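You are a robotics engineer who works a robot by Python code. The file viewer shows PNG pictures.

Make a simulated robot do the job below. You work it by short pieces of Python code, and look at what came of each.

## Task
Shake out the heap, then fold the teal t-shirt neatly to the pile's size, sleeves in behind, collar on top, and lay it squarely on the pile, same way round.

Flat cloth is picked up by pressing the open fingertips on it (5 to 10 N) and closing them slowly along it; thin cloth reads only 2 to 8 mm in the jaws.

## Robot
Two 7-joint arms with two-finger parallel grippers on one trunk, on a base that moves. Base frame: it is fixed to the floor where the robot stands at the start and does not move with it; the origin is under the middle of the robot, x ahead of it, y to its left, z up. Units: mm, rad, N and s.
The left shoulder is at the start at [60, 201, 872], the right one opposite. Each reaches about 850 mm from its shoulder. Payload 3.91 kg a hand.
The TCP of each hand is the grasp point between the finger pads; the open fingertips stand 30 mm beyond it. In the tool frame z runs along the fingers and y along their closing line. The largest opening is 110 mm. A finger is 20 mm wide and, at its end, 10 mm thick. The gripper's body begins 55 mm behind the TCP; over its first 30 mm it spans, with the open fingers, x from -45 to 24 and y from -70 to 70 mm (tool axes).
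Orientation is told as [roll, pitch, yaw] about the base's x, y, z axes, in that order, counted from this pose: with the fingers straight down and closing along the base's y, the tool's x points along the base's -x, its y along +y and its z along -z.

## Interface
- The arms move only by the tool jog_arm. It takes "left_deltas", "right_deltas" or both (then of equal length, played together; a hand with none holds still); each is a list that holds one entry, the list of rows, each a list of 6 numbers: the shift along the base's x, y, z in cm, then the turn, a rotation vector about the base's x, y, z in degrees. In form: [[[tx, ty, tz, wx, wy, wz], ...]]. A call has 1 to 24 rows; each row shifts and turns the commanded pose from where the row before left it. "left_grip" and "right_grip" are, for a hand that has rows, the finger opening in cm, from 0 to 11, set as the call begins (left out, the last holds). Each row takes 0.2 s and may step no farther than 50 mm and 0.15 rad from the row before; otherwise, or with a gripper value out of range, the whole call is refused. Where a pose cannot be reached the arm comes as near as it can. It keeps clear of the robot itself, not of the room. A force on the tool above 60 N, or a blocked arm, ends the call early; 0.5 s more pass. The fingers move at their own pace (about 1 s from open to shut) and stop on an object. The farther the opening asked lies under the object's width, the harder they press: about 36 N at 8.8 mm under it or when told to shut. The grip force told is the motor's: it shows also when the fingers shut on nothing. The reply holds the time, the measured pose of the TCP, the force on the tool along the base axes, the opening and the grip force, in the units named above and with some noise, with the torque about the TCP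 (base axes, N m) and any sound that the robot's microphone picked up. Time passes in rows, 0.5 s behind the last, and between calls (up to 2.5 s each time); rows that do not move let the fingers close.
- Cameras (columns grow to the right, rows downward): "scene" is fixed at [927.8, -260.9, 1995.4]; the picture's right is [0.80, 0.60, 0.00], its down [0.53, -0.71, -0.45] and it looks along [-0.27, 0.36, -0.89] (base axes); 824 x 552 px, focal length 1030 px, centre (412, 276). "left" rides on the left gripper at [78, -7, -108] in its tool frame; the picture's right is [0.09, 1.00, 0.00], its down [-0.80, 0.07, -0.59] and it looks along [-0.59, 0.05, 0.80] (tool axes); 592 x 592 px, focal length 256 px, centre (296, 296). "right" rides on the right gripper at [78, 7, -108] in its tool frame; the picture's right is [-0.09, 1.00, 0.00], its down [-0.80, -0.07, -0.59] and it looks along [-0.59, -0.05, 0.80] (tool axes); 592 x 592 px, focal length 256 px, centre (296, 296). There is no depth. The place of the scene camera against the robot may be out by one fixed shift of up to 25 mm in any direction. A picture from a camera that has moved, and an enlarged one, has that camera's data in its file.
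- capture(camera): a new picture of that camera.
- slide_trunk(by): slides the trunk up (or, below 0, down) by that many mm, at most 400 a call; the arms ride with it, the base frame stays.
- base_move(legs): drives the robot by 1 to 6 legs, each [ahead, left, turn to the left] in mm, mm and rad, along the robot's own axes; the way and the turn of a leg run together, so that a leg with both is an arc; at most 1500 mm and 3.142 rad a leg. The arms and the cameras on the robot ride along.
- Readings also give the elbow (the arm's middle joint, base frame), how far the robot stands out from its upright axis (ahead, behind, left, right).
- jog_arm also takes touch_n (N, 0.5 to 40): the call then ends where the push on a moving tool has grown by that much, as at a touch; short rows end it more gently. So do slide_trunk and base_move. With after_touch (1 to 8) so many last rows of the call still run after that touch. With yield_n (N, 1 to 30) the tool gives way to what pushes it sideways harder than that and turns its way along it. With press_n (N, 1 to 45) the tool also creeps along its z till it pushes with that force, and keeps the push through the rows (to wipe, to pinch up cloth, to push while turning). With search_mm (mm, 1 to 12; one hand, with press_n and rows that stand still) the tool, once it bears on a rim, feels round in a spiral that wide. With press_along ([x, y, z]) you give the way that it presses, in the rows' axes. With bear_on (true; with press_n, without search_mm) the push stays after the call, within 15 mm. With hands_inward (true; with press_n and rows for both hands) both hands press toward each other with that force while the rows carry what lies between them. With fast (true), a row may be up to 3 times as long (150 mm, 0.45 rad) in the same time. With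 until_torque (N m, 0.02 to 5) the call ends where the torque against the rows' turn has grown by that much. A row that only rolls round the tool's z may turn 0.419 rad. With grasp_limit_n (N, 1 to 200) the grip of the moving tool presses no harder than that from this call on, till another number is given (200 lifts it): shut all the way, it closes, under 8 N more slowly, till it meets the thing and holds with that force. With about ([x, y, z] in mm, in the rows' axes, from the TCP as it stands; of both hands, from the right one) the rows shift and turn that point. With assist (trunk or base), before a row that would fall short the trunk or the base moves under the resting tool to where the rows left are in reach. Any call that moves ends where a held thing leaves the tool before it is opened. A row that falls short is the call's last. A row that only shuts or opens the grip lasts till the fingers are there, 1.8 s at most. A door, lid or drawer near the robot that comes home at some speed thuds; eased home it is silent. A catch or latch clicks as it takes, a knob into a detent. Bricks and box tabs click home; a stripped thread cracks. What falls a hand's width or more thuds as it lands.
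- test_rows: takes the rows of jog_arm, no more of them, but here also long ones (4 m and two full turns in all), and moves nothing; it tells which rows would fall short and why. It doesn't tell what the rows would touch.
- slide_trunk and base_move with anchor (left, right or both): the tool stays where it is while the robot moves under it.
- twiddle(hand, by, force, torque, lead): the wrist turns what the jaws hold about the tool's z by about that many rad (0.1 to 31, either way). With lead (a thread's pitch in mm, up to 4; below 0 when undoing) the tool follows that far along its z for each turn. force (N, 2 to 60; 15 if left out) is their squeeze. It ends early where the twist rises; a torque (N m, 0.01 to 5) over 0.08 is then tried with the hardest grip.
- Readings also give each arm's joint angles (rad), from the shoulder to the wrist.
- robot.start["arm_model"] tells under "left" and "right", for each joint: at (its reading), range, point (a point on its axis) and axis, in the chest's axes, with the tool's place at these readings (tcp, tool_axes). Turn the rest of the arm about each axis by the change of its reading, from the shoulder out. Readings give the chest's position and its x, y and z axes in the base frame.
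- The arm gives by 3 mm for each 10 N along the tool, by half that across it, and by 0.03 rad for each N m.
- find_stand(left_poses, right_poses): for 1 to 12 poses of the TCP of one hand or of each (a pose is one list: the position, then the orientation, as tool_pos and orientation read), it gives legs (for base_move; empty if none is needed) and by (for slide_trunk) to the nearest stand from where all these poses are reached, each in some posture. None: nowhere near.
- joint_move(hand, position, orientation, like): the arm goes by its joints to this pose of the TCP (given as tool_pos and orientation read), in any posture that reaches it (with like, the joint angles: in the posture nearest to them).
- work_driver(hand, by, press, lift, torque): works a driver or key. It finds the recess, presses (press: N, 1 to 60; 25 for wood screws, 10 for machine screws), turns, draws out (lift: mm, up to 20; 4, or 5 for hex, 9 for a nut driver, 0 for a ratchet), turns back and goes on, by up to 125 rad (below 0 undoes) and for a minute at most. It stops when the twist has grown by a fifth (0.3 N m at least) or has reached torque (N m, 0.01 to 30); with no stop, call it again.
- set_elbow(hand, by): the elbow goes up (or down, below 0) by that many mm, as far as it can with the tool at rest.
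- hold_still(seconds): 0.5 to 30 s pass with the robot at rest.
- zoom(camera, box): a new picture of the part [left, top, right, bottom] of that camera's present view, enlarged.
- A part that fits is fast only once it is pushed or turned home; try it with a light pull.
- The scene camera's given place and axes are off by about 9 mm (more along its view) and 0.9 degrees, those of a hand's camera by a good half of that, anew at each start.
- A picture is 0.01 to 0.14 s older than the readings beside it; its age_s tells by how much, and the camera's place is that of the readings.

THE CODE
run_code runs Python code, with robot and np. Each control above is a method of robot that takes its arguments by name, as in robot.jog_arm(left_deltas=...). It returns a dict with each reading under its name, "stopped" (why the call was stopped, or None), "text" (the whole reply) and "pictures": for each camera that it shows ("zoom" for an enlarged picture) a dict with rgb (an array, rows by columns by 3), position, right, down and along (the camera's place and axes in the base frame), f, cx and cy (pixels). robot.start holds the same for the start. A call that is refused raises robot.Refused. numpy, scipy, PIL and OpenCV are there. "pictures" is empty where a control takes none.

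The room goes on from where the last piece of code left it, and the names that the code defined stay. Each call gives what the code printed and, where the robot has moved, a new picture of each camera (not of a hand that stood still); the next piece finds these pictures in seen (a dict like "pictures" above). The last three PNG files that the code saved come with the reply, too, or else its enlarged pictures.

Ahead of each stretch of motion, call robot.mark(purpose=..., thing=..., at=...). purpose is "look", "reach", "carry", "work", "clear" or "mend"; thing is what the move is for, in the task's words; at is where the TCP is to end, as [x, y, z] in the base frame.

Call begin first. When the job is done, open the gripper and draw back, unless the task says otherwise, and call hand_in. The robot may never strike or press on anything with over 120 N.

Request:
begin()

```text
The code runs in /workdir/runs/start0.
time: 0.0
left_tool_pos: [474.9, 255.2, 1102.4]
left_orientation: [-0.005, 0.002, -0.004]
left_ft_force: [0.0, 0.0, 0.0]
left_ft_torque: [0.0, 0.0, 0.0]
left_grip_width: 110.0
left_grasp_force: 0.0
left_joint angles: [-0.293, 0.417, -0.119, 0.759, -0.323, 2.011, 0.049]
left_elbow: [191.0, 270.0, 1175.0]
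right_tool_pos: [363.0, -102.8, 1099.8]
right_orientation: [0.0, 0.002, -0.002]
right_ft_force: [0.0, 0.0, 0.0]
right_ft_torque: [0.0, 0.0, 0.0]
right_grip_width: 110.0
right_grasp_force: 0.1
right_joint angles: [-0.538, 0.232, 0.183, 1.197, -0.325, 1.936, 0.639]
right_elbow: [127.0, -277.0, 1194.0]
trunk travel left (down, up): [-316.0, 274.0]
robot x, y, heading: [2.4, -2.7, -0.002]
stands out: [520.0, 290.0, 330.0, 360.0]
chest position: [1.4, 0.2, 871.3]
chest axes: [[1.0, 0.0, -0.0016], [0.0, 1.0, -0.0002], [0.0016, 0.0002, 1.0]]
at 0 s; pictures: scene, right, left
```

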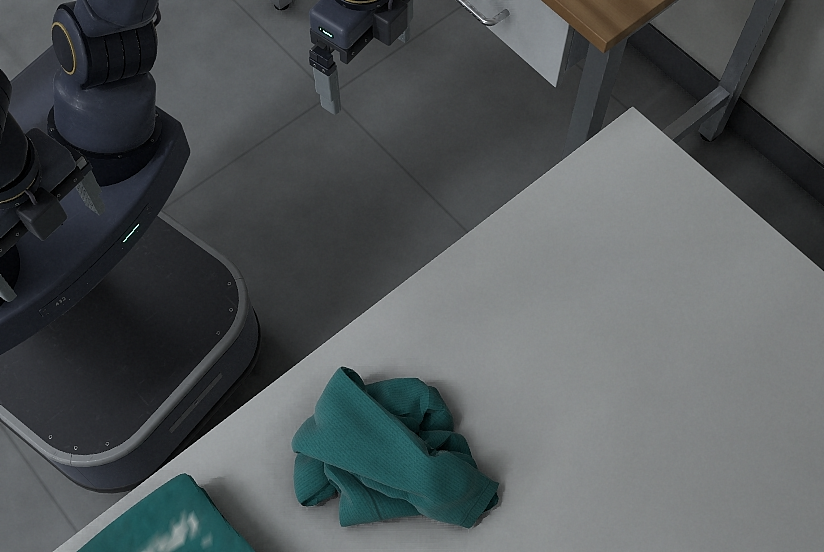

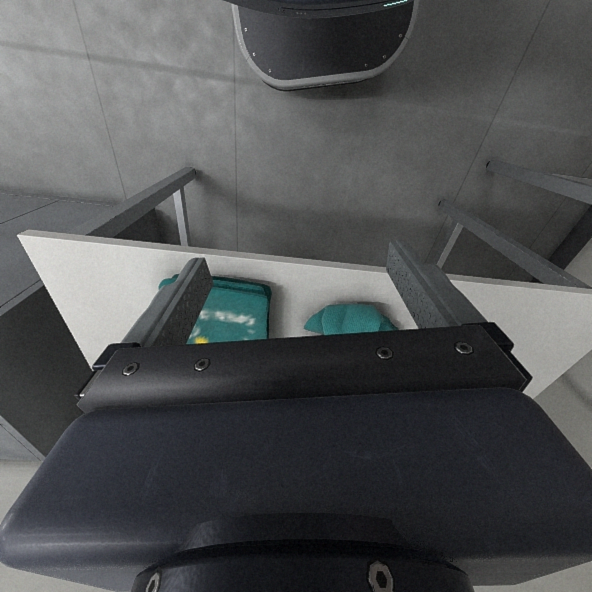

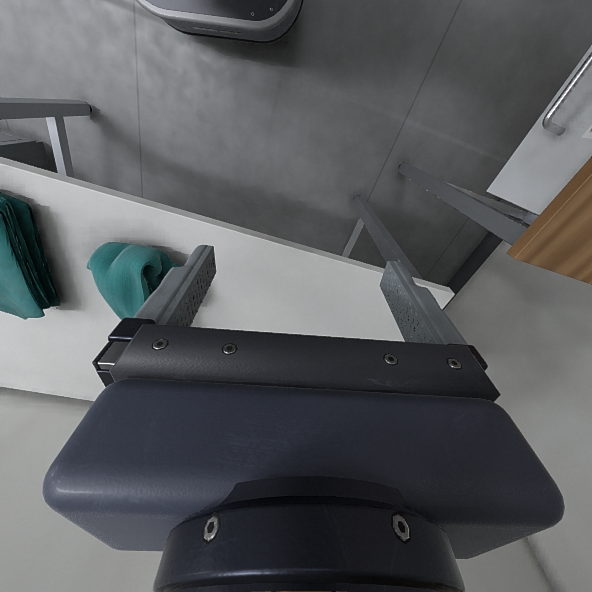

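```python
import numpy as np, json
from PIL import Image
print(robot.start.keys())
for k,v in robot.start['pictures'].items():
    print(k,{a:(np.round(b,4) if a!='rgb' else b.shape) for a,b in v.items()})
print(robot.start['arm_model'])
r=robot.zoom(camera='scene',box=[260,340,540,552])
r=robot.zoom(camera='scene',box=[40,420,300,552])
```

```text
dict_keys(['stopped', 'text', 'time', 'left_tool_pos', 'left_orientation', 'left_ft_force', 'left_ft_torque', 'left_grip_width', 'left_grasp_force', 'left_joint angles', 'left_elbow', 'right_tool_pos', 'right_orientation', 'right_ft_force', 'right_ft_torque', 'right_grip_width', 'right_grasp_force', 'right_joint angles', 'right_elbow', 'trunk travel left (down, up)', 'robot x, y, heading', 'stands out', 'chest position', 'chest axes', 'pictures', 'arm_model'])
scene {'position': array([ 927.8, -260.9, 1995.4]), 'right': array([0.8008, 0.5989, 0.    ]), 'down': array([ 0.5346, -0.7149, -0.4507]), 'along': array([-0.2699,  0.3609, -0.8927]), 'f': np.float64(1030.0), 'cx': np.float64(412.0), 'cy': np.float64(276.0), 'age_s': np.float64(0.082), 'rgb': (552, 824, 3)}
right {'position': array([ 285.6,  -95.5, 1207.8]), 'right': array([8.94e-02, 9.96e-01, 2.00e-04]), 'down': array([ 0.8026, -0.072 ,  0.5923]), 'along': array([ 0.5898, -0.0528, -0.8058]), 'f': np.float64(256.3), 'cx': np.float64(296.0), 'cy': np.float64(296.0), 'age_s': np.float64(0.088), 'rgb': (592, 592, 3)}
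left {'position': array([ 397.1,  249.3, 1211.1]), 'right': array([-0.0853,  0.9963, -0.0053]), 'down': array([0.8032, 0.0719, 0.5915]), 'along': array([ 0.5897,  0.0462, -0.8063]), 'f': np.float64(256.3), 'cx': np.float64(296.0), 'cy': np.float64(296.0), 'age_s': np.float64(0.097), 'rgb': (592, 592, 3)}
{'left': {'at': [-0.29356, 0.41766, -0.11798, 0.75992, -0.32254, 2.01097, 0.04939], 'range': [[-2.25147, 2.25147], [-1.46608, 2.05949], [-2.56563, 2.56563], [0.03491, 2.6529], [-2.86234, 2.86234], [-2.00713, 2.00713], [-3.00197, 3.00197]], 'point': [[58.8, 146.1, -150.8], [58.6, 201.2, 0.4], [97.8, 221.8, 91.6], [189.3, 269.8, 304.4], [279.5, 265.3, 347.1], [471.0, 255.8, 437.9], [471.1, 255.5, 367.9]], 'axis': [[-0.0015, 0.3427, 0.9395], [0.2898, 0.8993, -0.3276], [-0.3868, -0.203, -0.8996], [0.1847, 0.9386, -0.2913], [-0.9028, 0.0449, -0.4278], [0.0521, 0.9986, -0.0051], [-0.0016, 0.0052, 1.0]], 'slides': [False, False, False, False, False, False, False], 'tcp': [471.3, 254.8, 232.9], 'tool_axes': [[-1.0, 0.0027, -0.0016], [0.0027, 1.0, -0.0052], [0.0016, -0.0052, -1.0]]}, 'right': {'at': [-0.53704, 0.23265, 0.18396, 1.19642, -0.32446, 1.93522, 0.63914], 'range': [[-2.25147, 2.25147], [-1.46608, 2.05949], [-2.56563, 2.56563], [0.03491, 2.6529], [-2.86234, 2.86234], [-2.00713, 2.00713], [-3.00197, 3.00197]], 'point': [[58.8, -146.4, -150.9], [58.6, -201.6, 0.3], [78.5, -224.2, 97.1], [125.0, -277.0, 323.0], [199.9, -221.5, 358.8], [359.0, -103.5, 434.8], [359.1, -103.4, 364.8]], 'axis': [[0.0015, 0.3431, -0.9393], [-0.5121, 0.8071, 0.294], [0.1966, -0.223, 0.9548], [-0.6564, 0.6934, 0.2972], [0.7498, 0.5561, 0.3585], [-0.5956, 0.8033, -0.0005], [0.0021, 0.0009, -1.0]], 'slides': [False, False, False, False, False, False, False], 'tcp': [359.4, -103.3, 229.8], 'tool_axes':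 [[-1.0, 0.0013, -0.0021], [0.0013, 1.0, 0.0009], [0.0021, 0.0009, -1.0]]}}
at 0 s; pictures: 002_zoom.png, 003_zoom.png
```

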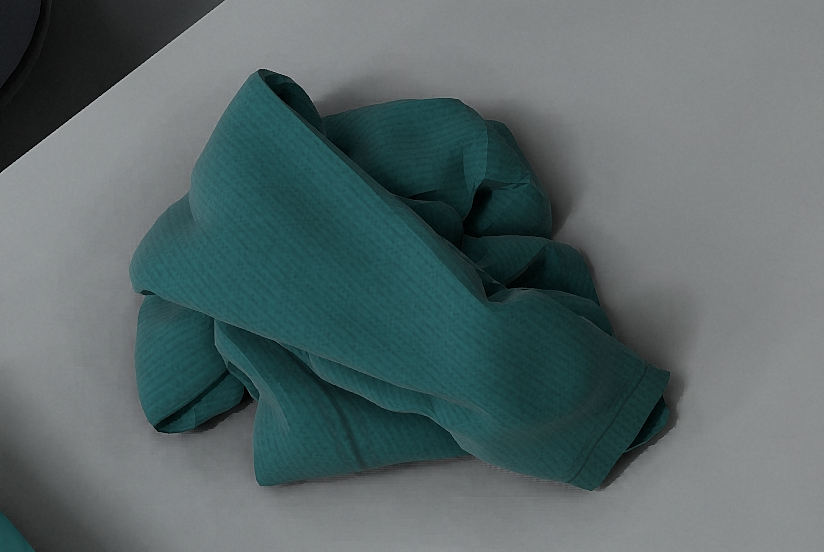

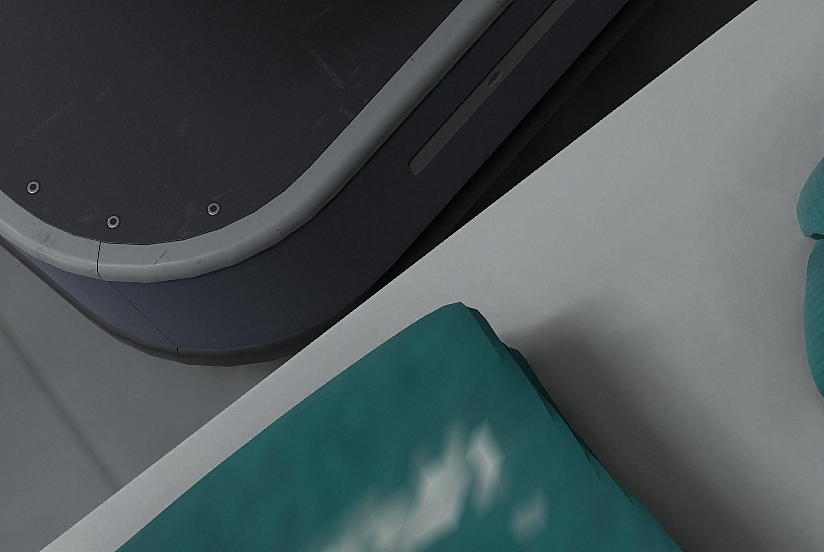

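```python
import cv2
def ray(p,u,v):
    d=np.array(p['along'])+np.array(p['right'])*(u-p['cx'])/p['f']+np.array(p['down'])*(v-p['cy'])/p['f']
    return np.array(p['position'],float),d/np.linalg.norm(d)
def onz(p,u,v,z):
    o,d=ray(p,u,v); return o+d*(z-o[2])/d[2]
def tri(*obs):
    A=np.zeros((3,3));b=np.zeros(3)
    for p,u,v in obs:
        o,d=ray(p,u,v);M=np.eye(3)-np.outer(d,d);A+=M;b+=M@o
    X=np.linalg.solve(A,b)
    e=[np.linalg.norm(np.cross(X-ray(p,u,v)[0],ray(p,u,v)[1])) for p,u,v in obs]
    return np.round(X,1),np.round(e,1)
def proj(p,X):
    X=np.asarray(X,float)-np.array(p['position'])
    z=X@np.array(p['along'])
    return np.stack([p['cx']+p['f']*(X@np.array(p['right']))/z,p['cy']+p['f']*(X@np.array(p['down']))/z],-1),z
def ortho(p,z,xr=(350,1250),yr=(-800,700),s=0.7,grid=True,gain=1.0):
    # top view: up = +x, left = +y
    H=int((xr[1]-xr[0])*s);W=int((yr[1]-yr[0])*s)
    xs=xr[1]-(np.arange(H)+.5)/s; ys=yr[1]-(np.arange(W)+.5)/s
    X,Y=np.meshgrid(xs,ys,indexing='ij')
    uv,d=proj(p,np.stack([X,Y,np.full_like(X,z)],-1))
    uv[d<=0]=-10
    im=cv2.remap(np.ascontiguousarray(p['rgb']),(uv[...,0]-.5).astype('f4'),(uv[...,1]-.5).astype('f4'),cv2.INTER_CUBIC)
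    im=np.clip(im.astype(float)*gain,0,255).astype('u1')
    if grid:
        ov=im.copy()
        for x in range(int(np.ceil(xr[0]/100))*100,int(xr[1])+1,100):
            r=int((xr[1]-x)*s);cv2.line(ov,(0,r),(W,r),(255,255,0),1);cv2.putText(im,str(x),(2,r-2),0,.4,(255,60,60),1);cv2.putText(ov,str(x),(2,r-2),0,.4,(255,60,60),1)
        for y in range(int(np.ceil(yr[0]/100))*100,int(yr[1])+1,100):
            c=int((yr[1]-y)*s);cv2.line(ov,(c,0),(c,H),(255,255,0),1);cv2.putText(im,str(y),(c+2,12),0,.4,(255,60,60),1);cv2.putText(ov,str(y),(c+2,12),0,.4,(255,60,60),1)
        im=cv2.addWeighted(im,.75,ov,.25,0)
    return im
def save(im,n): Image.fromarray(im).save(n)
P=robot.start['pictures']
print(tri((P['scene'],632.5,107),(P['left'],454.5,293)))
print(tri((P['scene'],343,366),(P['left'],122,243),(P['right'],340,304)))
for z in (700,720,750):
    print(z,[np.round(onz(P['scene'],*a,z)) for a in [(632,107),(52,552),(824,272)]],[np.round(onz(P['left'],*a,z)) for a in [(454,293),(0,163),(0,386),(90,399)]],[np.round(onz(P['right'],*a,z)) for a in [(18,235),(592,293),(78,361)]])
r=robot.zoom(camera='right',box=[140,250,300,370])
r=robot.zoom(camera='left',box=[0,170,200,340])
```

```text
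(array([661.7, 595.9, 810.2]), array([17., 17.]))
(array([584.1,   3.9, 854.7]), array([50.2,  3.3, 47.6]))
700 [array([633., 698., 700.]), array([ 408., -312.,  700.]), array([998., 616., 700.])] [array([727., 662., 700.]), array([ 522., -278.,  700.]), array([1234., -682.,  700.]), array([1286., -408.,  700.])] [array([ 447., -694.,  700.]), array([713., 591., 700.]), array([ 841., -807.,  700.])]
720 [array([637., 683., 720.]), array([ 416., -311.,  720.]), array([997., 603., 720.])] [array([715., 646., 720.]), array([ 517., -257.,  720.]), array([1201., -645.,  720.]), array([1251., -382.,  720.])] [array([ 441., -670.,  720.]), array([696., 564., 720.]), array([ 819., -779.,  720.])]
750 [array([644., 661., 750.]), array([ 428., -310.,  750.]), array([995., 582., 750.])] [array([695., 622., 750.]), array([ 510., -226.,  750.]), array([1152., -591.,  750.]), array([1199., -344.,  750.])] [array([ 432., -635.,  750.]), array([671., 523., 750.]), array([ 786., -737.,  750.])]
at 0 s; pictures: 004_zoom.png, 005_zoom.png
```

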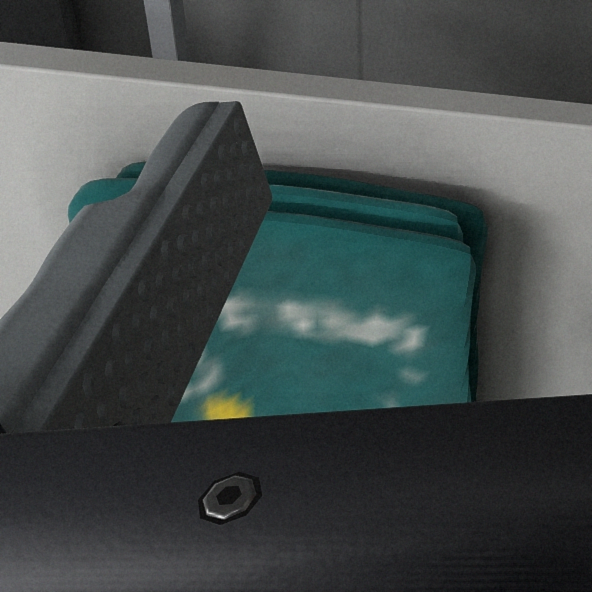

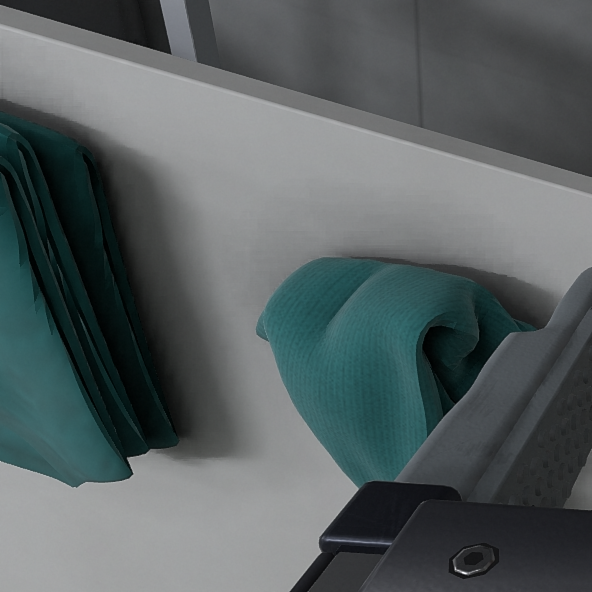

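```python
ims=[ortho(P[k],800,xr=(300,1300),yr=(-800,800),s=0.6) for k in ('scene','left','right')]
for i,im in enumerate(ims): save(im,f'o{i}.png')
```

```text
at 0 s; pictures: o0.png, o1.png, o2.png
```

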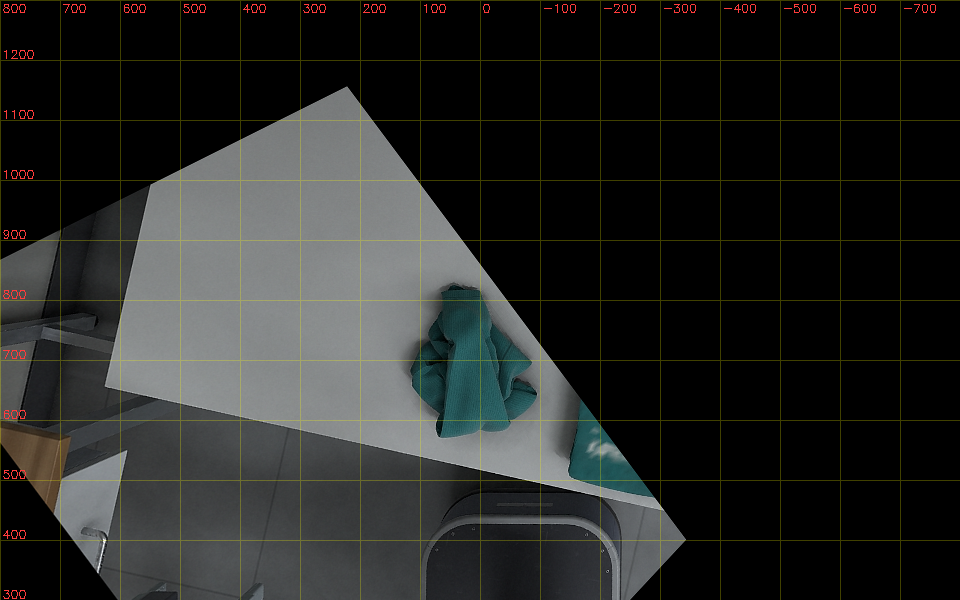

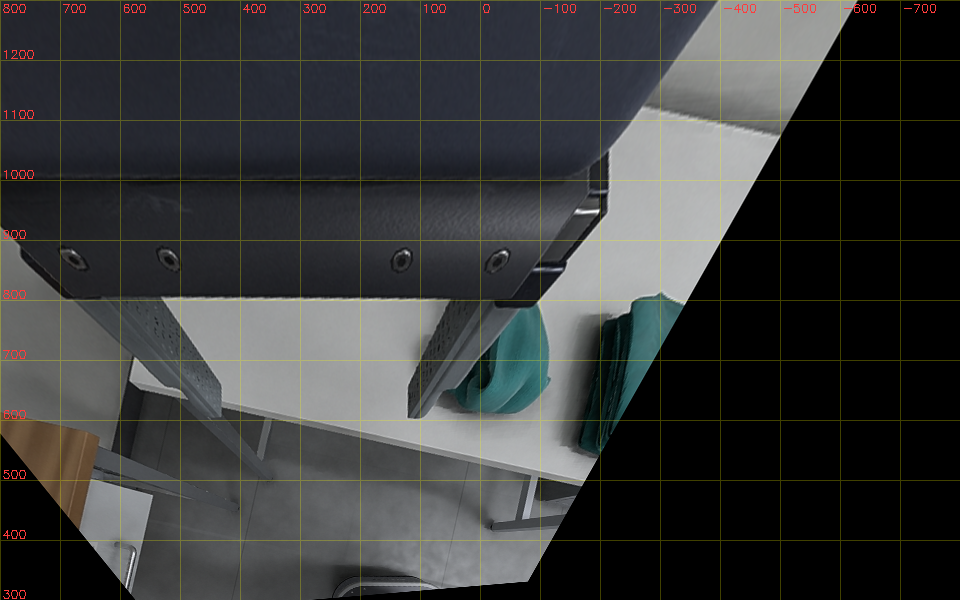

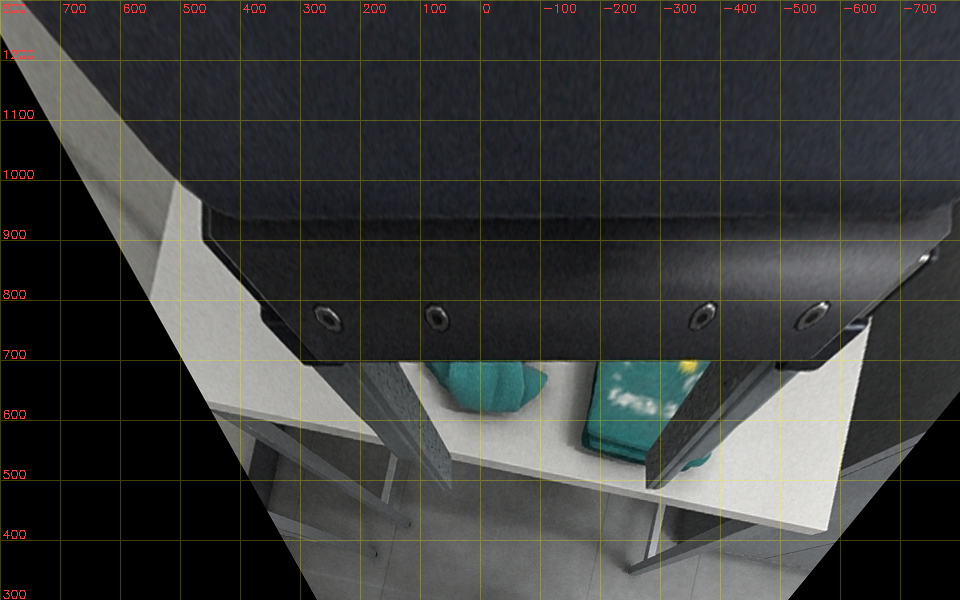

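```python
print('light',tri((P['scene'],131,233),(P['right'],397,3)))
print('base front',tri((P['scene'],196,402),(P['left'],215,27)))
print('heap corner',tri((P['scene'],305,506),(P['left'],87,266),(P['right'],304,327)))
r=robot.zoom(camera='right',box=[280,280,420,360])
r=robot.zoom(camera='scene',box=[0,0,414,276])
r=robot.zoom(camera='right',box=[200,0,450,120])
for x in (650,700,750,800):
    print(x,robot.find_stand(left_poses=[[x,30,830,0,0,0]]).get('text'))
```

```text
light (array([189. ,  55.5, 726. ]), array([13.4, 13.4]))
base front (array([240.9,  13.8, 241.5]), array([2.5, 2.5]))
heap corner (array([ 651.7, -103. ,  818.3]), array([6.8, 2.5, 8.7]))
650 legs: [[150.0, 0.0, 0.0]]
by: 0.0
700 legs: [[150.0, -150.0, 0.0]]
by: 0.0
750 legs: [[225.0, -75.0, 0.0]]
by: 0.0
800 legs: [[300.0, 0.0, 0.0]]
by: 0.0
at 0 s; pictures: scene, 006_zoom.png, 007_zoom.png, 008_zoom.png
```

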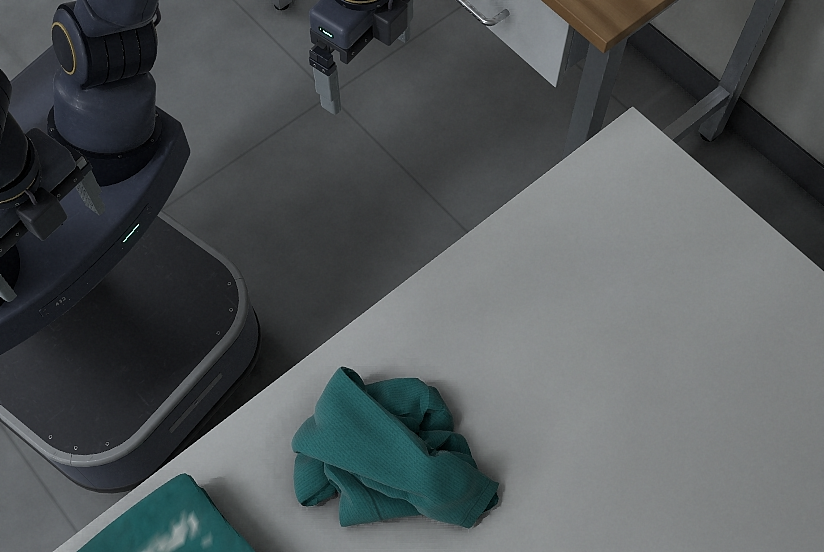

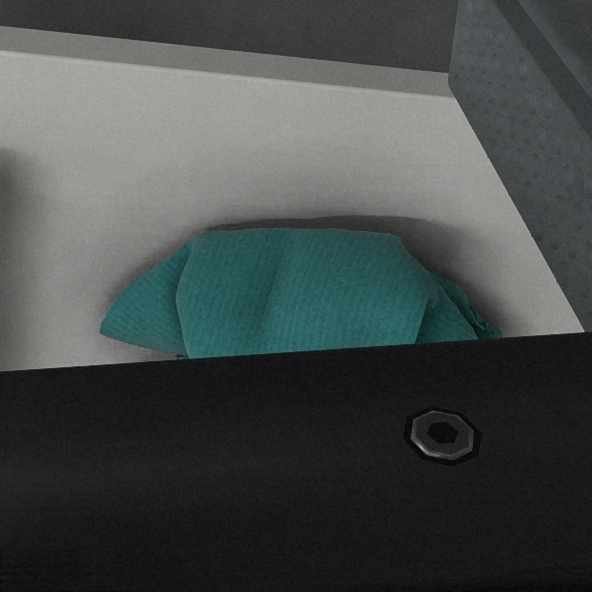

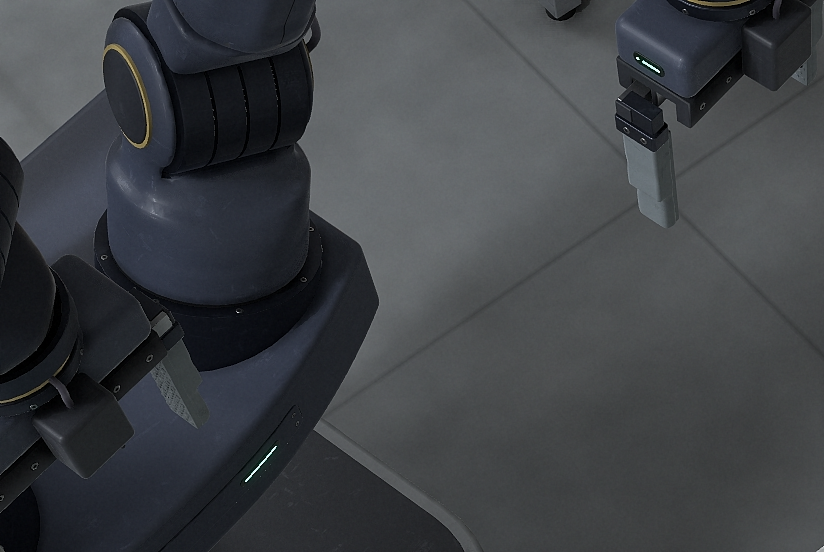

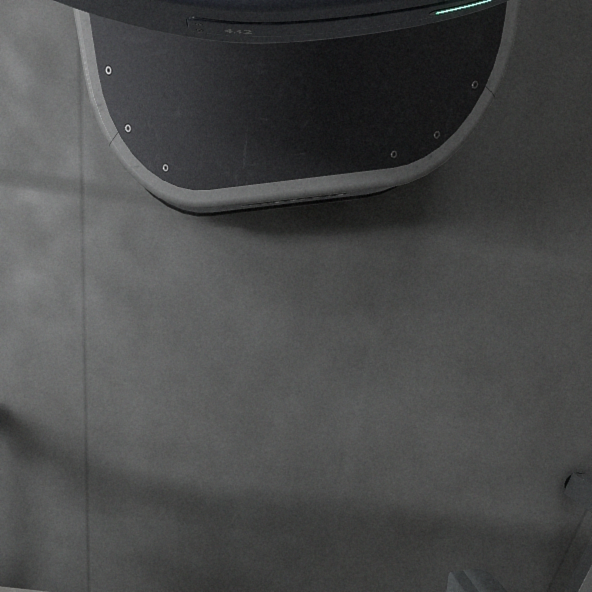

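```python
def zs(cam,box,name,gain=1.0,gamma=0.7):
    r=robot.zoom(camera=cam,box=box); p=r['pictures']['zoom']
    im=(255*np.clip(p['rgb']/255.*gain,0,1)**gamma).astype('u1'); save(im,name); return p
z1=zs('scene',[400,430,530,540],'z1.png',1.5)
z2=zs('scene',[280,430,420,540],'z2.png',1.5)
z3=zs('scene',[330,355,480,465],'z3.png',1.5)
```

```text
at 0 s; pictures: z1.png, z2.png, z3.png
```

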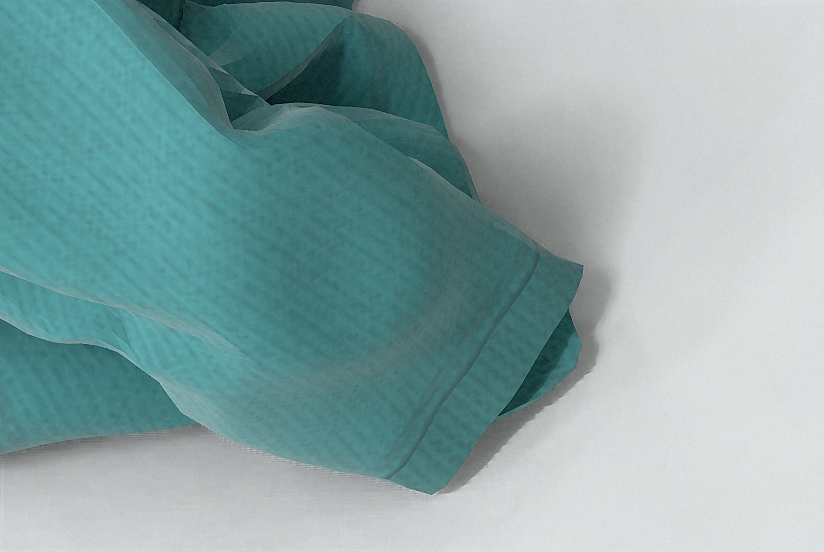

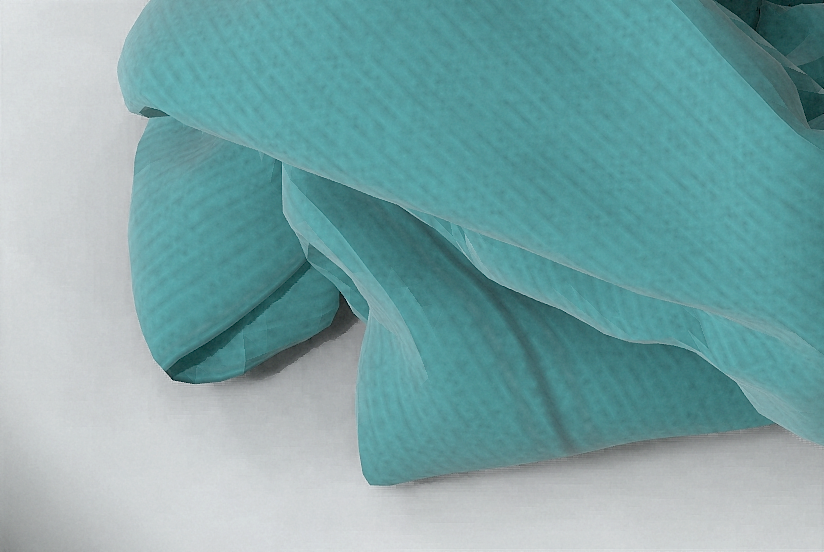

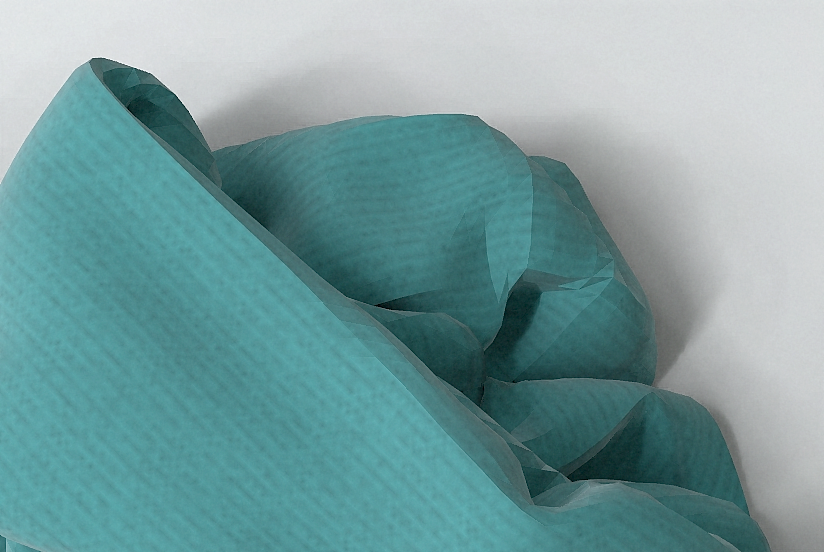

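```python
from scipy.spatial.transform import Rotation as Rot, Slerp
S={}
def upd(r,show=True):
    S.update({k:v for k,v in r.items() if k not in('pictures','text')})
    if show:
        print('t',r.get('time'),'stopped:',r.get('stopped'))
        for h in('left','right'):
            if h+'_tool_pos' in r: print(' ',h,r[h+'_tool_pos'],r[h+'_orientation'],'F',r[h+'_ft_force'],'w',r[h+'_grip_width'],'gf',r[h+'_grasp_force'],'q',np.round(r[h+'_joint angles'],2).tolist())
    return r
upd(robot.start,False)
robot.mark(purpose='reach',thing='heap of the teal t-shirt',at=[800,30,830])
r=upd(robot.slide_trunk(by=180),False)
r=upd(robot.base_move(legs=[[257,195,-0.207]]))
print(r['text'])
```

```text
t 5.4 stopped: None
  left [785.4, 319.0, 1282.4] [-0.005, 0.002, -0.213] F [-0.2, 0.1, -0.2] w 110.0 gf 0.0 q [-0.3, 0.42, -0.13, 0.76, -0.32, 2.01, 0.05]
  right [601.4, -8.0, 1280.0] [0.0, 0.002, -0.211] F [0.1, 0.4, 0.1] w 110.0 gf 0.1 q [-0.54, 0.23, 0.18, 1.19, -0.32, 1.94, 0.64]
time: 5.4
left_tool_pos: [785.4, 319.0, 1282.4]
left_orientation: [-0.005, 0.002, -0.213]
left_ft_force: [-0.2, 0.1, -0.2]
left_ft_torque: [-0.01, -0.03, 0.0]
left_grip_width: 110.0
left_grasp_force: 0.0
left_joint angles: [-0.297, 0.419, -0.126, 0.757, -0.319, 2.012, 0.047]
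left_elbow: [511.0, 392.0, 1355.0]
right_tool_pos: [601.4, -8.0, 1280.0]
right_orientation: [0.0, 0.002, -0.211]
right_ft_force: [0.1, 0.4, 0.1]
right_ft_torque: [-0.04, 0.01, 0.0]
right_grip_width: 110.0
right_grasp_force: 0.1
right_joint angles: [-0.538, 0.234, 0.185, 1.194, -0.325, 1.937, 0.641]
right_elbow: [334.0, -129.0, 1374.0]
trunk travel left (down, up): [-495.0, 95.0]
robot x, y, heading: [266.4, 167.1, -0.202]
stands out: [520.0, 290.0, 330.0, 360.0]
chest position: [269.3, 167.8, 1051.0]
chest axes: [[0.9781, -0.208, -0.0016], [0.208, 0.9781, -0.0002], [0.0016, -0.0001, 1.0]]
at 5 s; pictures: scene, right, left
```

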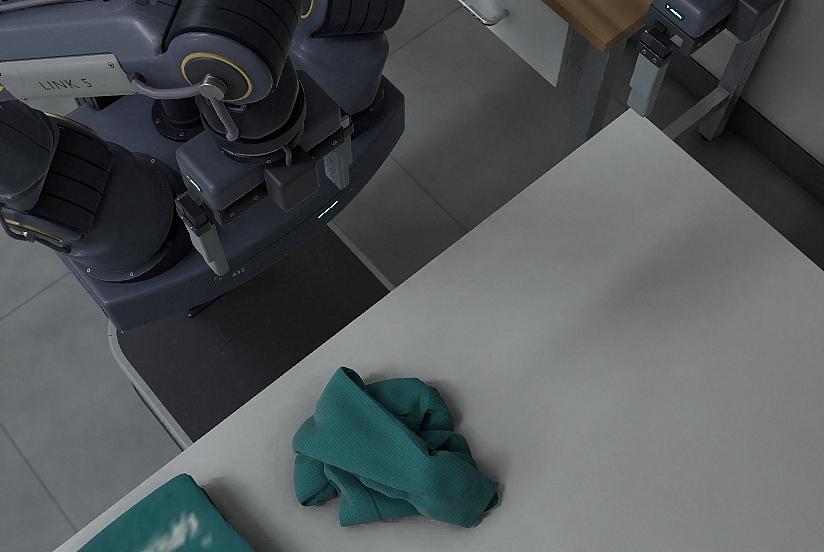

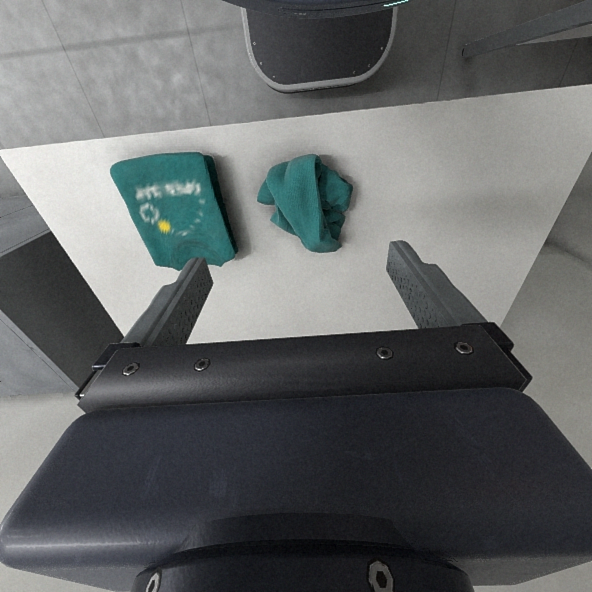

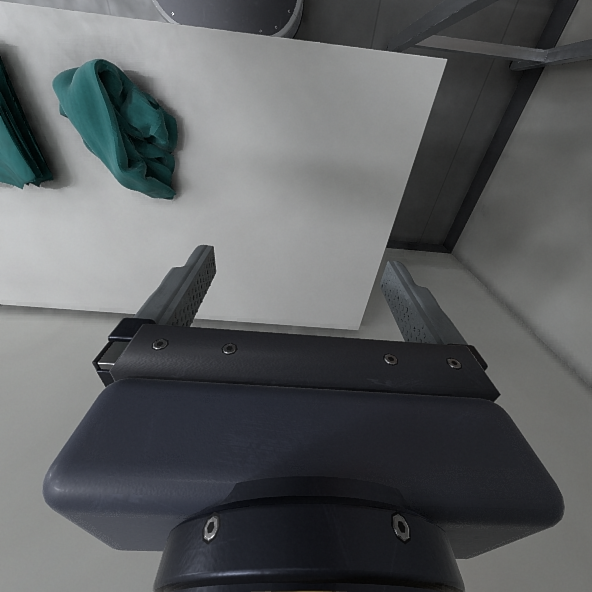

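```python
P1=dict(seen)
zp=zs('right',[100,140,250,290],'z1.png',1.2)
zh=zs('right',[245,140,365,260],'z2.png',1.2)
zl=zs('left',[0,40,200,210],'z3.png',1.4)
print(tri((P['scene'],632.5,107),(P1['left'],447,59)), tri((P['left'],454.5,293),(P1['left'],447,59)))
```

```text
(array([680.3, 540.8, 912. ]), array([1.3, 1.3])) (array([671.8, 594.8, 785.7]), array([0.7, 0.7]))
at 5 s; pictures: z1.png, z2.png, z3.png
```

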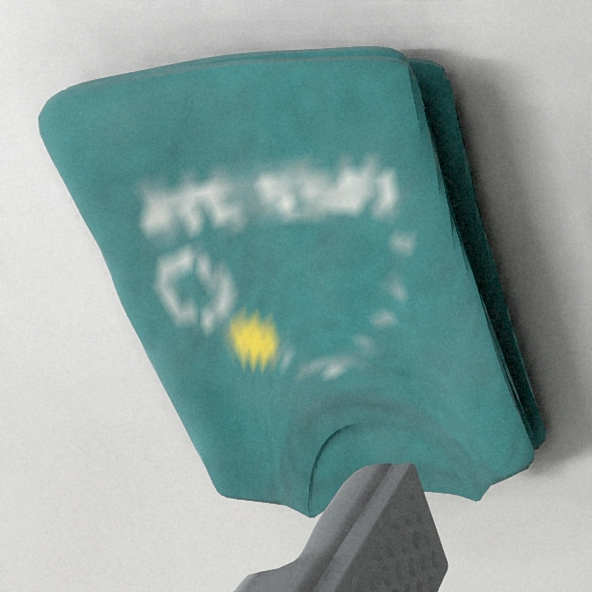

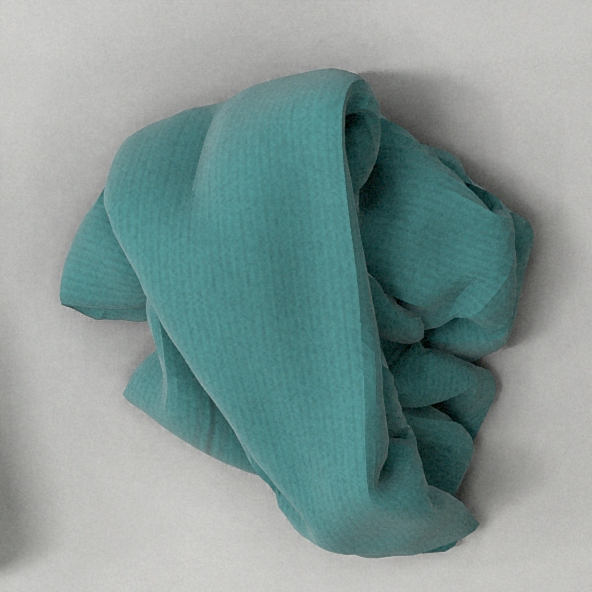

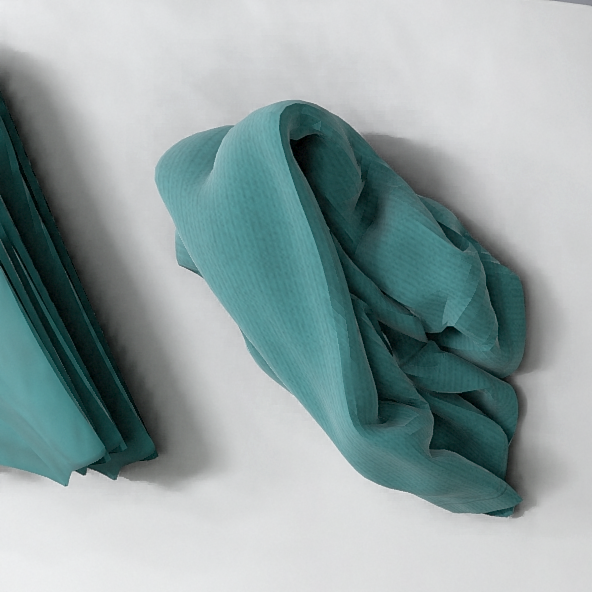

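```python
print('pile far-left',tri((zp,533,462),(zl,105,455)),'collar tip',tri((zp,481,501),(zl,66,486)))
print('pile bottom far-left',tri((zp,545,441),(zl,158,456)))
print('hem tip',tri((zh,479,528),(zl,521,502)),tri((zh,479,528),(zl,521,502),(z1,583,265)))
print('heap corner',tri((zh,61,303),(zl,178,263)),tri((zh,61,303),(zl,178,263),(z2,172,379)))
print('ridge',tri((zh,378,492),(zl,378,425)),tri((zh,378,492),(zl,378,425),(z1,234,128)))
print('top',tri((zh,355,78),(zl,290,101)),tri((zh,355,78),(zl,290,101),(z3,92,60)))
print('table right corner',tri((P['right'],18,236),(P1['right'],-2,150)))
for z in (785,795):
  print(z,[np.round(onz(P1['left'],*a,z)) for a in [(447,59),(360,330),(0,17),(0,305)]],[np.round(onz(P1['right'],*a,z)) for a in [(0,150),(592,85)]],np.round(onz(P['right'],18,236,z)))
```

```text
pile far-left (array([ 757.1, -207.3,  840.9]), array([1.2, 1.2])) collar tip (array([ 772.3, -249.7,  840.2]), array([1.4, 1.4]))
pile bottom far-left (array([ 765.7, -212.7,  795.1]), array([0.3, 0.3]))
hem tip (array([828.2,  42.5, 800.8]), array([0.1, 0.1])) (array([818.2,  51. , 825.7]), array([10. ,  6. ,  7.4]))
heap corner (array([ 661.8, -116.4,  802. ]), array([0.9, 0.9])) (array([ 656.6, -102.9,  828. ]), array([8. , 8.3, 7.3]))
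ridge (array([761.3,   1.6, 867.2]), array([2.9, 2.9])) (array([750.4,  12.5, 894.6]), array([11.6,  9.3,  9.2]))
top (array([607.7,  30.3, 856. ]), array([1.4, 1.4])) (array([604.3,  38.9, 881.3]), array([8.8, 9.7, 9.9]))
table right corner (array([ 416.4, -574.2,  802.5]), array([0.2, 0.2]))
785 [array([671., 596., 785.]), array([1309.,  460.,  785.]), array([ 528., -141.,  785.]), array([1074., -625.,  785.])] [array([ 414., -588.,  785.]), array([654., 539., 785.])] [ 422. -595.  785.]
795 [array([672., 591., 795.]), array([1299.,  458.,  795.]), array([ 531., -133.,  795.]), array([1068., -610.,  795.])] [array([ 416., -578.,  795.]), array([652., 531., 795.])] [ 419. -583.  795.]
at 5 s; pictures: none, as the robot has not moved
```

```python
TH=np.radians(-12.1); O=np.array([544.,8.,0.]); RT=Rot.from_euler('z',TH).as_matrix()
def T2B(p): return RT@np.asarray(p,float)+O
def B2T(p): return RT.T@(np.asarray(p,float)-O)
def camT(p):
    q=dict(p); q['position']=B2T(p['position'])
    for k in('right','down','along'): q[k]=RT.T@np.array(p[k])
    return q
for n,a in dict(nl=(410,58),nr=(36,105),fr=(220,495),fl=(533,462),cl=(481,501),cr=(312,518)).items():
    print(n,np.round(B2T(onz(zp,*a,843))))
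print('hem tip',B2T([828,42,800]))
save(ortho(camT(zp),843,xr=(0,400),yr=(-450,-100),s=2,gain=1.3),'o0.png')
save(ortho(camT(P1['right']),792,xr=(-50,750),yr=(-650,650),s=.7,gain=1.3),'o1.png')
save(ortho(camT(P1['left']),792,xr=(-50,750),yr=(-650,650),s=.7,gain=1.3),'o2.png')
```

```text
nl [  38. -175.  843.]
nr [  41. -363.  843.]
fr [ 259. -362.  843.]
fl [ 254. -166.  843.]
cl [ 277. -204.  843.]
cr [ 280. -312.  843.]
hem tip [270.5634081   92.77630191 800.        ]
at 5 s; pictures: o0.png, o1.png, o2.png
```

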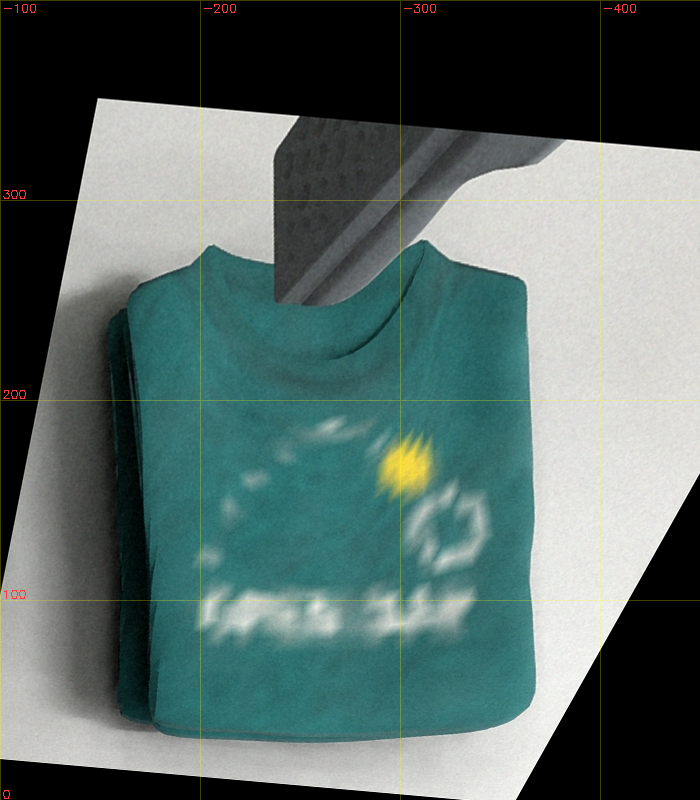

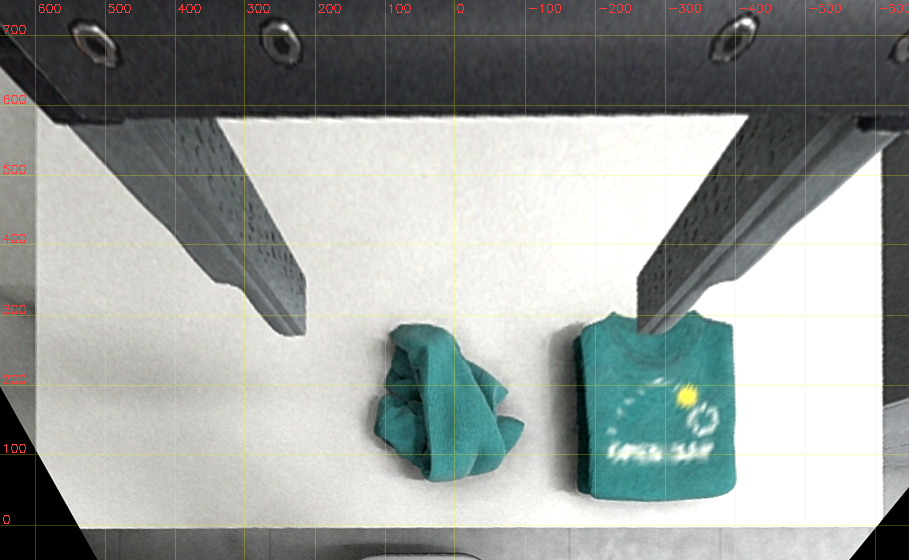

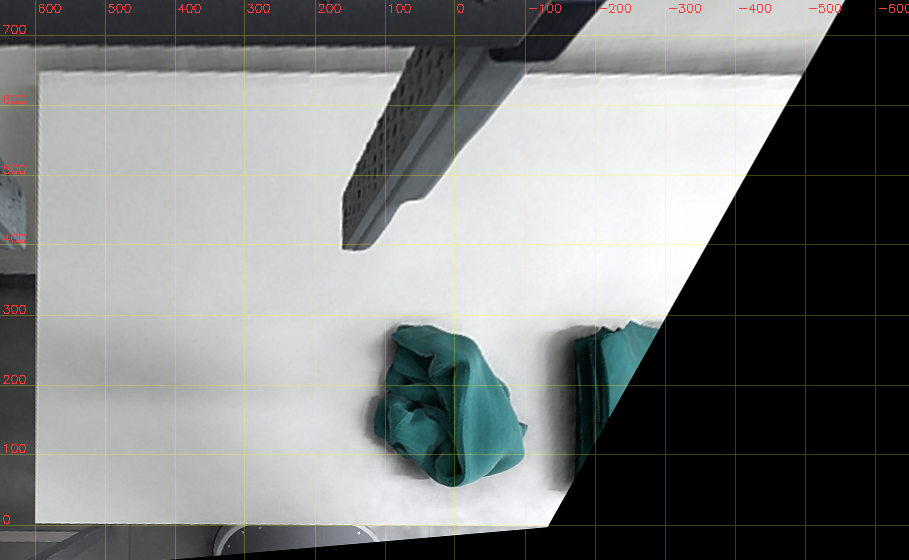

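```python
R0=np.diag([-1.,1.,-1.])
def pose(h):
    p=B2T(S[h+'_tool_pos']); R=RT.T@Rot.from_euler('xyz',S[h+'_orientation']).as_matrix()@R0
    return p,R
def E(roll=0,pitch=0,yaw=0):
    # degrees, table frame; pitch<0 points the fingers ahead, roll>0 points them to the left
    return Rot.from_euler('xyz',[roll,pitch,yaw],degrees=True).as_matrix()@R0
def ZY(z,y):
    z=np.array(z,float);z/=np.linalg.norm(z);y=np.array(y,float);y-=z*(y@z);y/=np.linalg.norm(y)
    return np.stack([np.cross(y,z),y,z],1)
def rpyB(R): return Rot.from_matrix(RT@R@R0.T).as_euler('xyz')
from scipy.interpolate import PchipInterpolator
def curve(h,wps,start=None):
    p0,Rs=start if start is not None else pose(h)
    ps=[p0];Rr=[Rs]
    for w in wps:
        ps.append(np.array(w[0],float)); Rr.append(w[1] if w[1] is not None else Rr[-1])
    ps=np.array(ps);rr=Rot.from_matrix(np.array(Rr))
    L=[max(np.linalg.norm(ps[i+1]-ps[i]),330*(rr[i+1]*rr[i].inv()).magnitude(),1e-3) for i in range(len(ps)-1)]
    return ps,rr,np.array(L)
def mkrows(plans,step=40,ease=True,starts=None,n=None,rmax=0.14):
    cs={h:curve(h,w,(starts or {}).get(h)) for h,w in plans.items()}
    same=len({len(c[2]) for c in cs.values()})==1
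    Lm=np.max([c[2] for c in cs.values()],0) if same else None
    tot=max((Lm if same else c[2]).sum() for c in cs.values())
    N=n or max(1,int(np.ceil(tot/step)))
    while True:
        t=np.linspace(0,1,N+1)
        if ease and N>3:
            w=np.ones(N);w[0]=w[-1]=.5
            if N>7: w[1]=w[-2]=.85
            t=np.r_[0,np.cumsum(w)/w.sum()]
        t=np.clip(t,0,1);out={};ok=True
        for h,(ps,rr,L) in cs.items():
            L=Lm if same else L
            k=np.r_[0,np.cumsum(L)/L.sum()];k[-1]=1
            pp=PchipInterpolator(k,ps)(t) if len(ps)>2 else ps[0]+t[:,None]*(ps[1]-ps[0])
            r_=Slerp(k,rr)(t)
            dp=np.diff(pp,axis=0)@RT.T; dr=(r_[1:]*r_[:-1].inv()).as_rotvec()@RT.T
            if np.linalg.norm(dp,axis=1).max()>min(49,step*1.25) or np.linalg.norm(dr,axis=1).max()>rmax+.007: ok=False
            out[h]=np.c_[dp/10,np.degrees(dr)].round(4).tolist()
        if ok: return out
        N+=1
def test(plans,**k):
    rows=mkrows(plans,**k);N=len(next(iter(rows.values())))
    if N>24:
        g=int(np.ceil(N/24));nr={}
        for h,rw in rows.items():
            a=np.array(rw);o=[]
            for i in range(0,N,g):
                R_=Rot.identity()
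                for b in a[i:i+g]: R_=Rot.from_rotvec(b[3:],degrees=True)*R_
                o.append(np.r_[a[i:i+g,:3].sum(0),R_.as_rotvec(degrees=True)].tolist())
            nr[h]=o
        rows=nr
    r=robot.test_rows(**{h+'_deltas':[v] for h,v in rows.items()});print(N,'rows;',r['text'])
def go(plans,grip=None,step=40,ease=True,show=True,n=None,**kw):
    rows=mkrows(plans,step,ease,n=n);N=len(next(iter(rows.values())))
    for i in range(0,N,24):
        a={h+'_deltas':[v[i:i+24]] for h,v in rows.items()}
        if grip and i==0: a.update({h+'_grip':g/10 for h,g in grip.items()})
        r=upd(robot.jog_arm(**a,**kw),False)
        if r['stopped']: break
    if show: st(r)
    return r
def st(r=None):
    if r is not None: print('t',r.get('time'),'stopped:',r.get('stopped'), [l for l in r['text'].split('\n') if not any(l.startswith(a) for a in('left_','right_','time','trunk t','robot x','stands','chest'))])
    for h in('left','right'):
        p,R=pose(h)
        print(' ',h,np.round(p,1),'z',np.round(R[:,2],2),'y',np.round(R[:,1],2),'F',np.round(RT.T@S[h+'_ft_force'],1),'w',S[h+'_grip_width'],'gf',S[h+'_grasp_force'],'q',np.round(S[h+'_joint angles'],2).tolist())
    print('  chest',np.round(B2T(S['chest position'])))
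def mark(p,t,at): robot.mark(purpose=p,thing=t,at=[float(round(a)) for a in T2B(at)])
st()
print(E(0,-45,0)[:,2],E(30,0,0)[:,2])
plan={'right':[((255,70,960),E(0,0,0))]}
test(plan)
```

```text
left [ 170.8  354.7 1282.4] z [-0. -0. -1.] y [ 0.  1. -0.] F [-0.2  0.1 -0.2] w 110.0 gf 0.0 q [-0.3, 0.42, -0.13, 0.76, -0.32, 2.01, 0.05]
  right [  59.5   -3.6 1280. ] z [-0. -0. -1.] y [-0.  1.  0.] F [0.  0.4 0.1] w 110.0 gf 0.1 q [-0.54, 0.23, 0.18, 1.19, -0.32, 1.94, 0.64]
  chest [-302.   99. 1051.]
[ 0.70710678  0.         -0.70710678] [ 0.         0.5       -0.8660254]
10 rows; every row is in reach
at 5 s; pictures: scene
```

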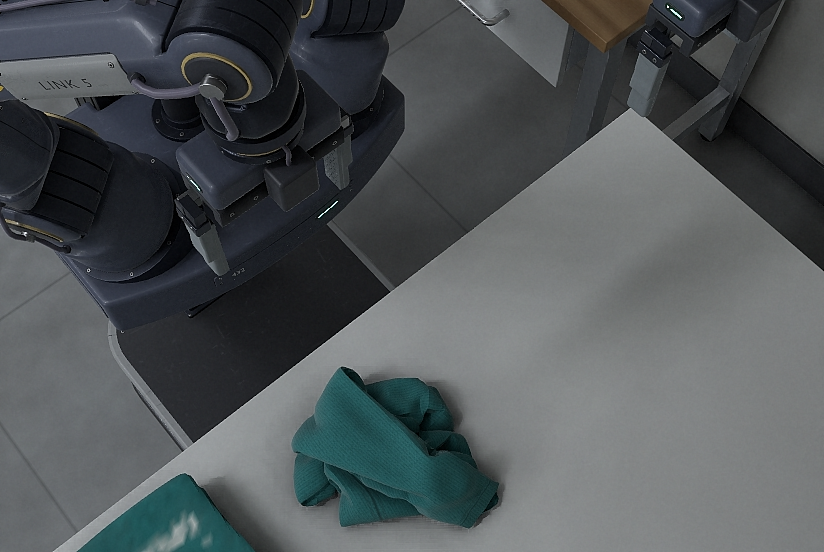

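```python
mark('reach','hemmed end of the teal t-shirt',(262,80,825))
r=go({'right':[((265,75,950),E(0,0,0))]},grip={'right':60})
zr=zs('right',[200,130,420,350],'z1.png',1.2)
```

```text
t 8.4 stopped: None ["right joints allow a turn about the tool's z of: [3.142, -3.84]"]
  left [ 170.9  355.1 1282.4] z [-0.   -0.01 -1.  ] y [ 0.    1.   -0.01] F [-0.3  0.3 -0.4] w 110.0 gf 0.0 q [-0.3, 0.42, -0.13, 0.76, -0.32, 2.01, 0.05]
  right [263.6  74.9 950.9] z [-0.  0. -1.] y [-0.  1.  0.] F [-0.3  0.3  0.1] w 59.5 gf 0.0 q [-0.35, 0.95, 0.07, 1.16, -0.4, 1.2, 0.56]
  chest [-301.   99. 1051.]
at 8 s; pictures: scene, right, z1.png
```

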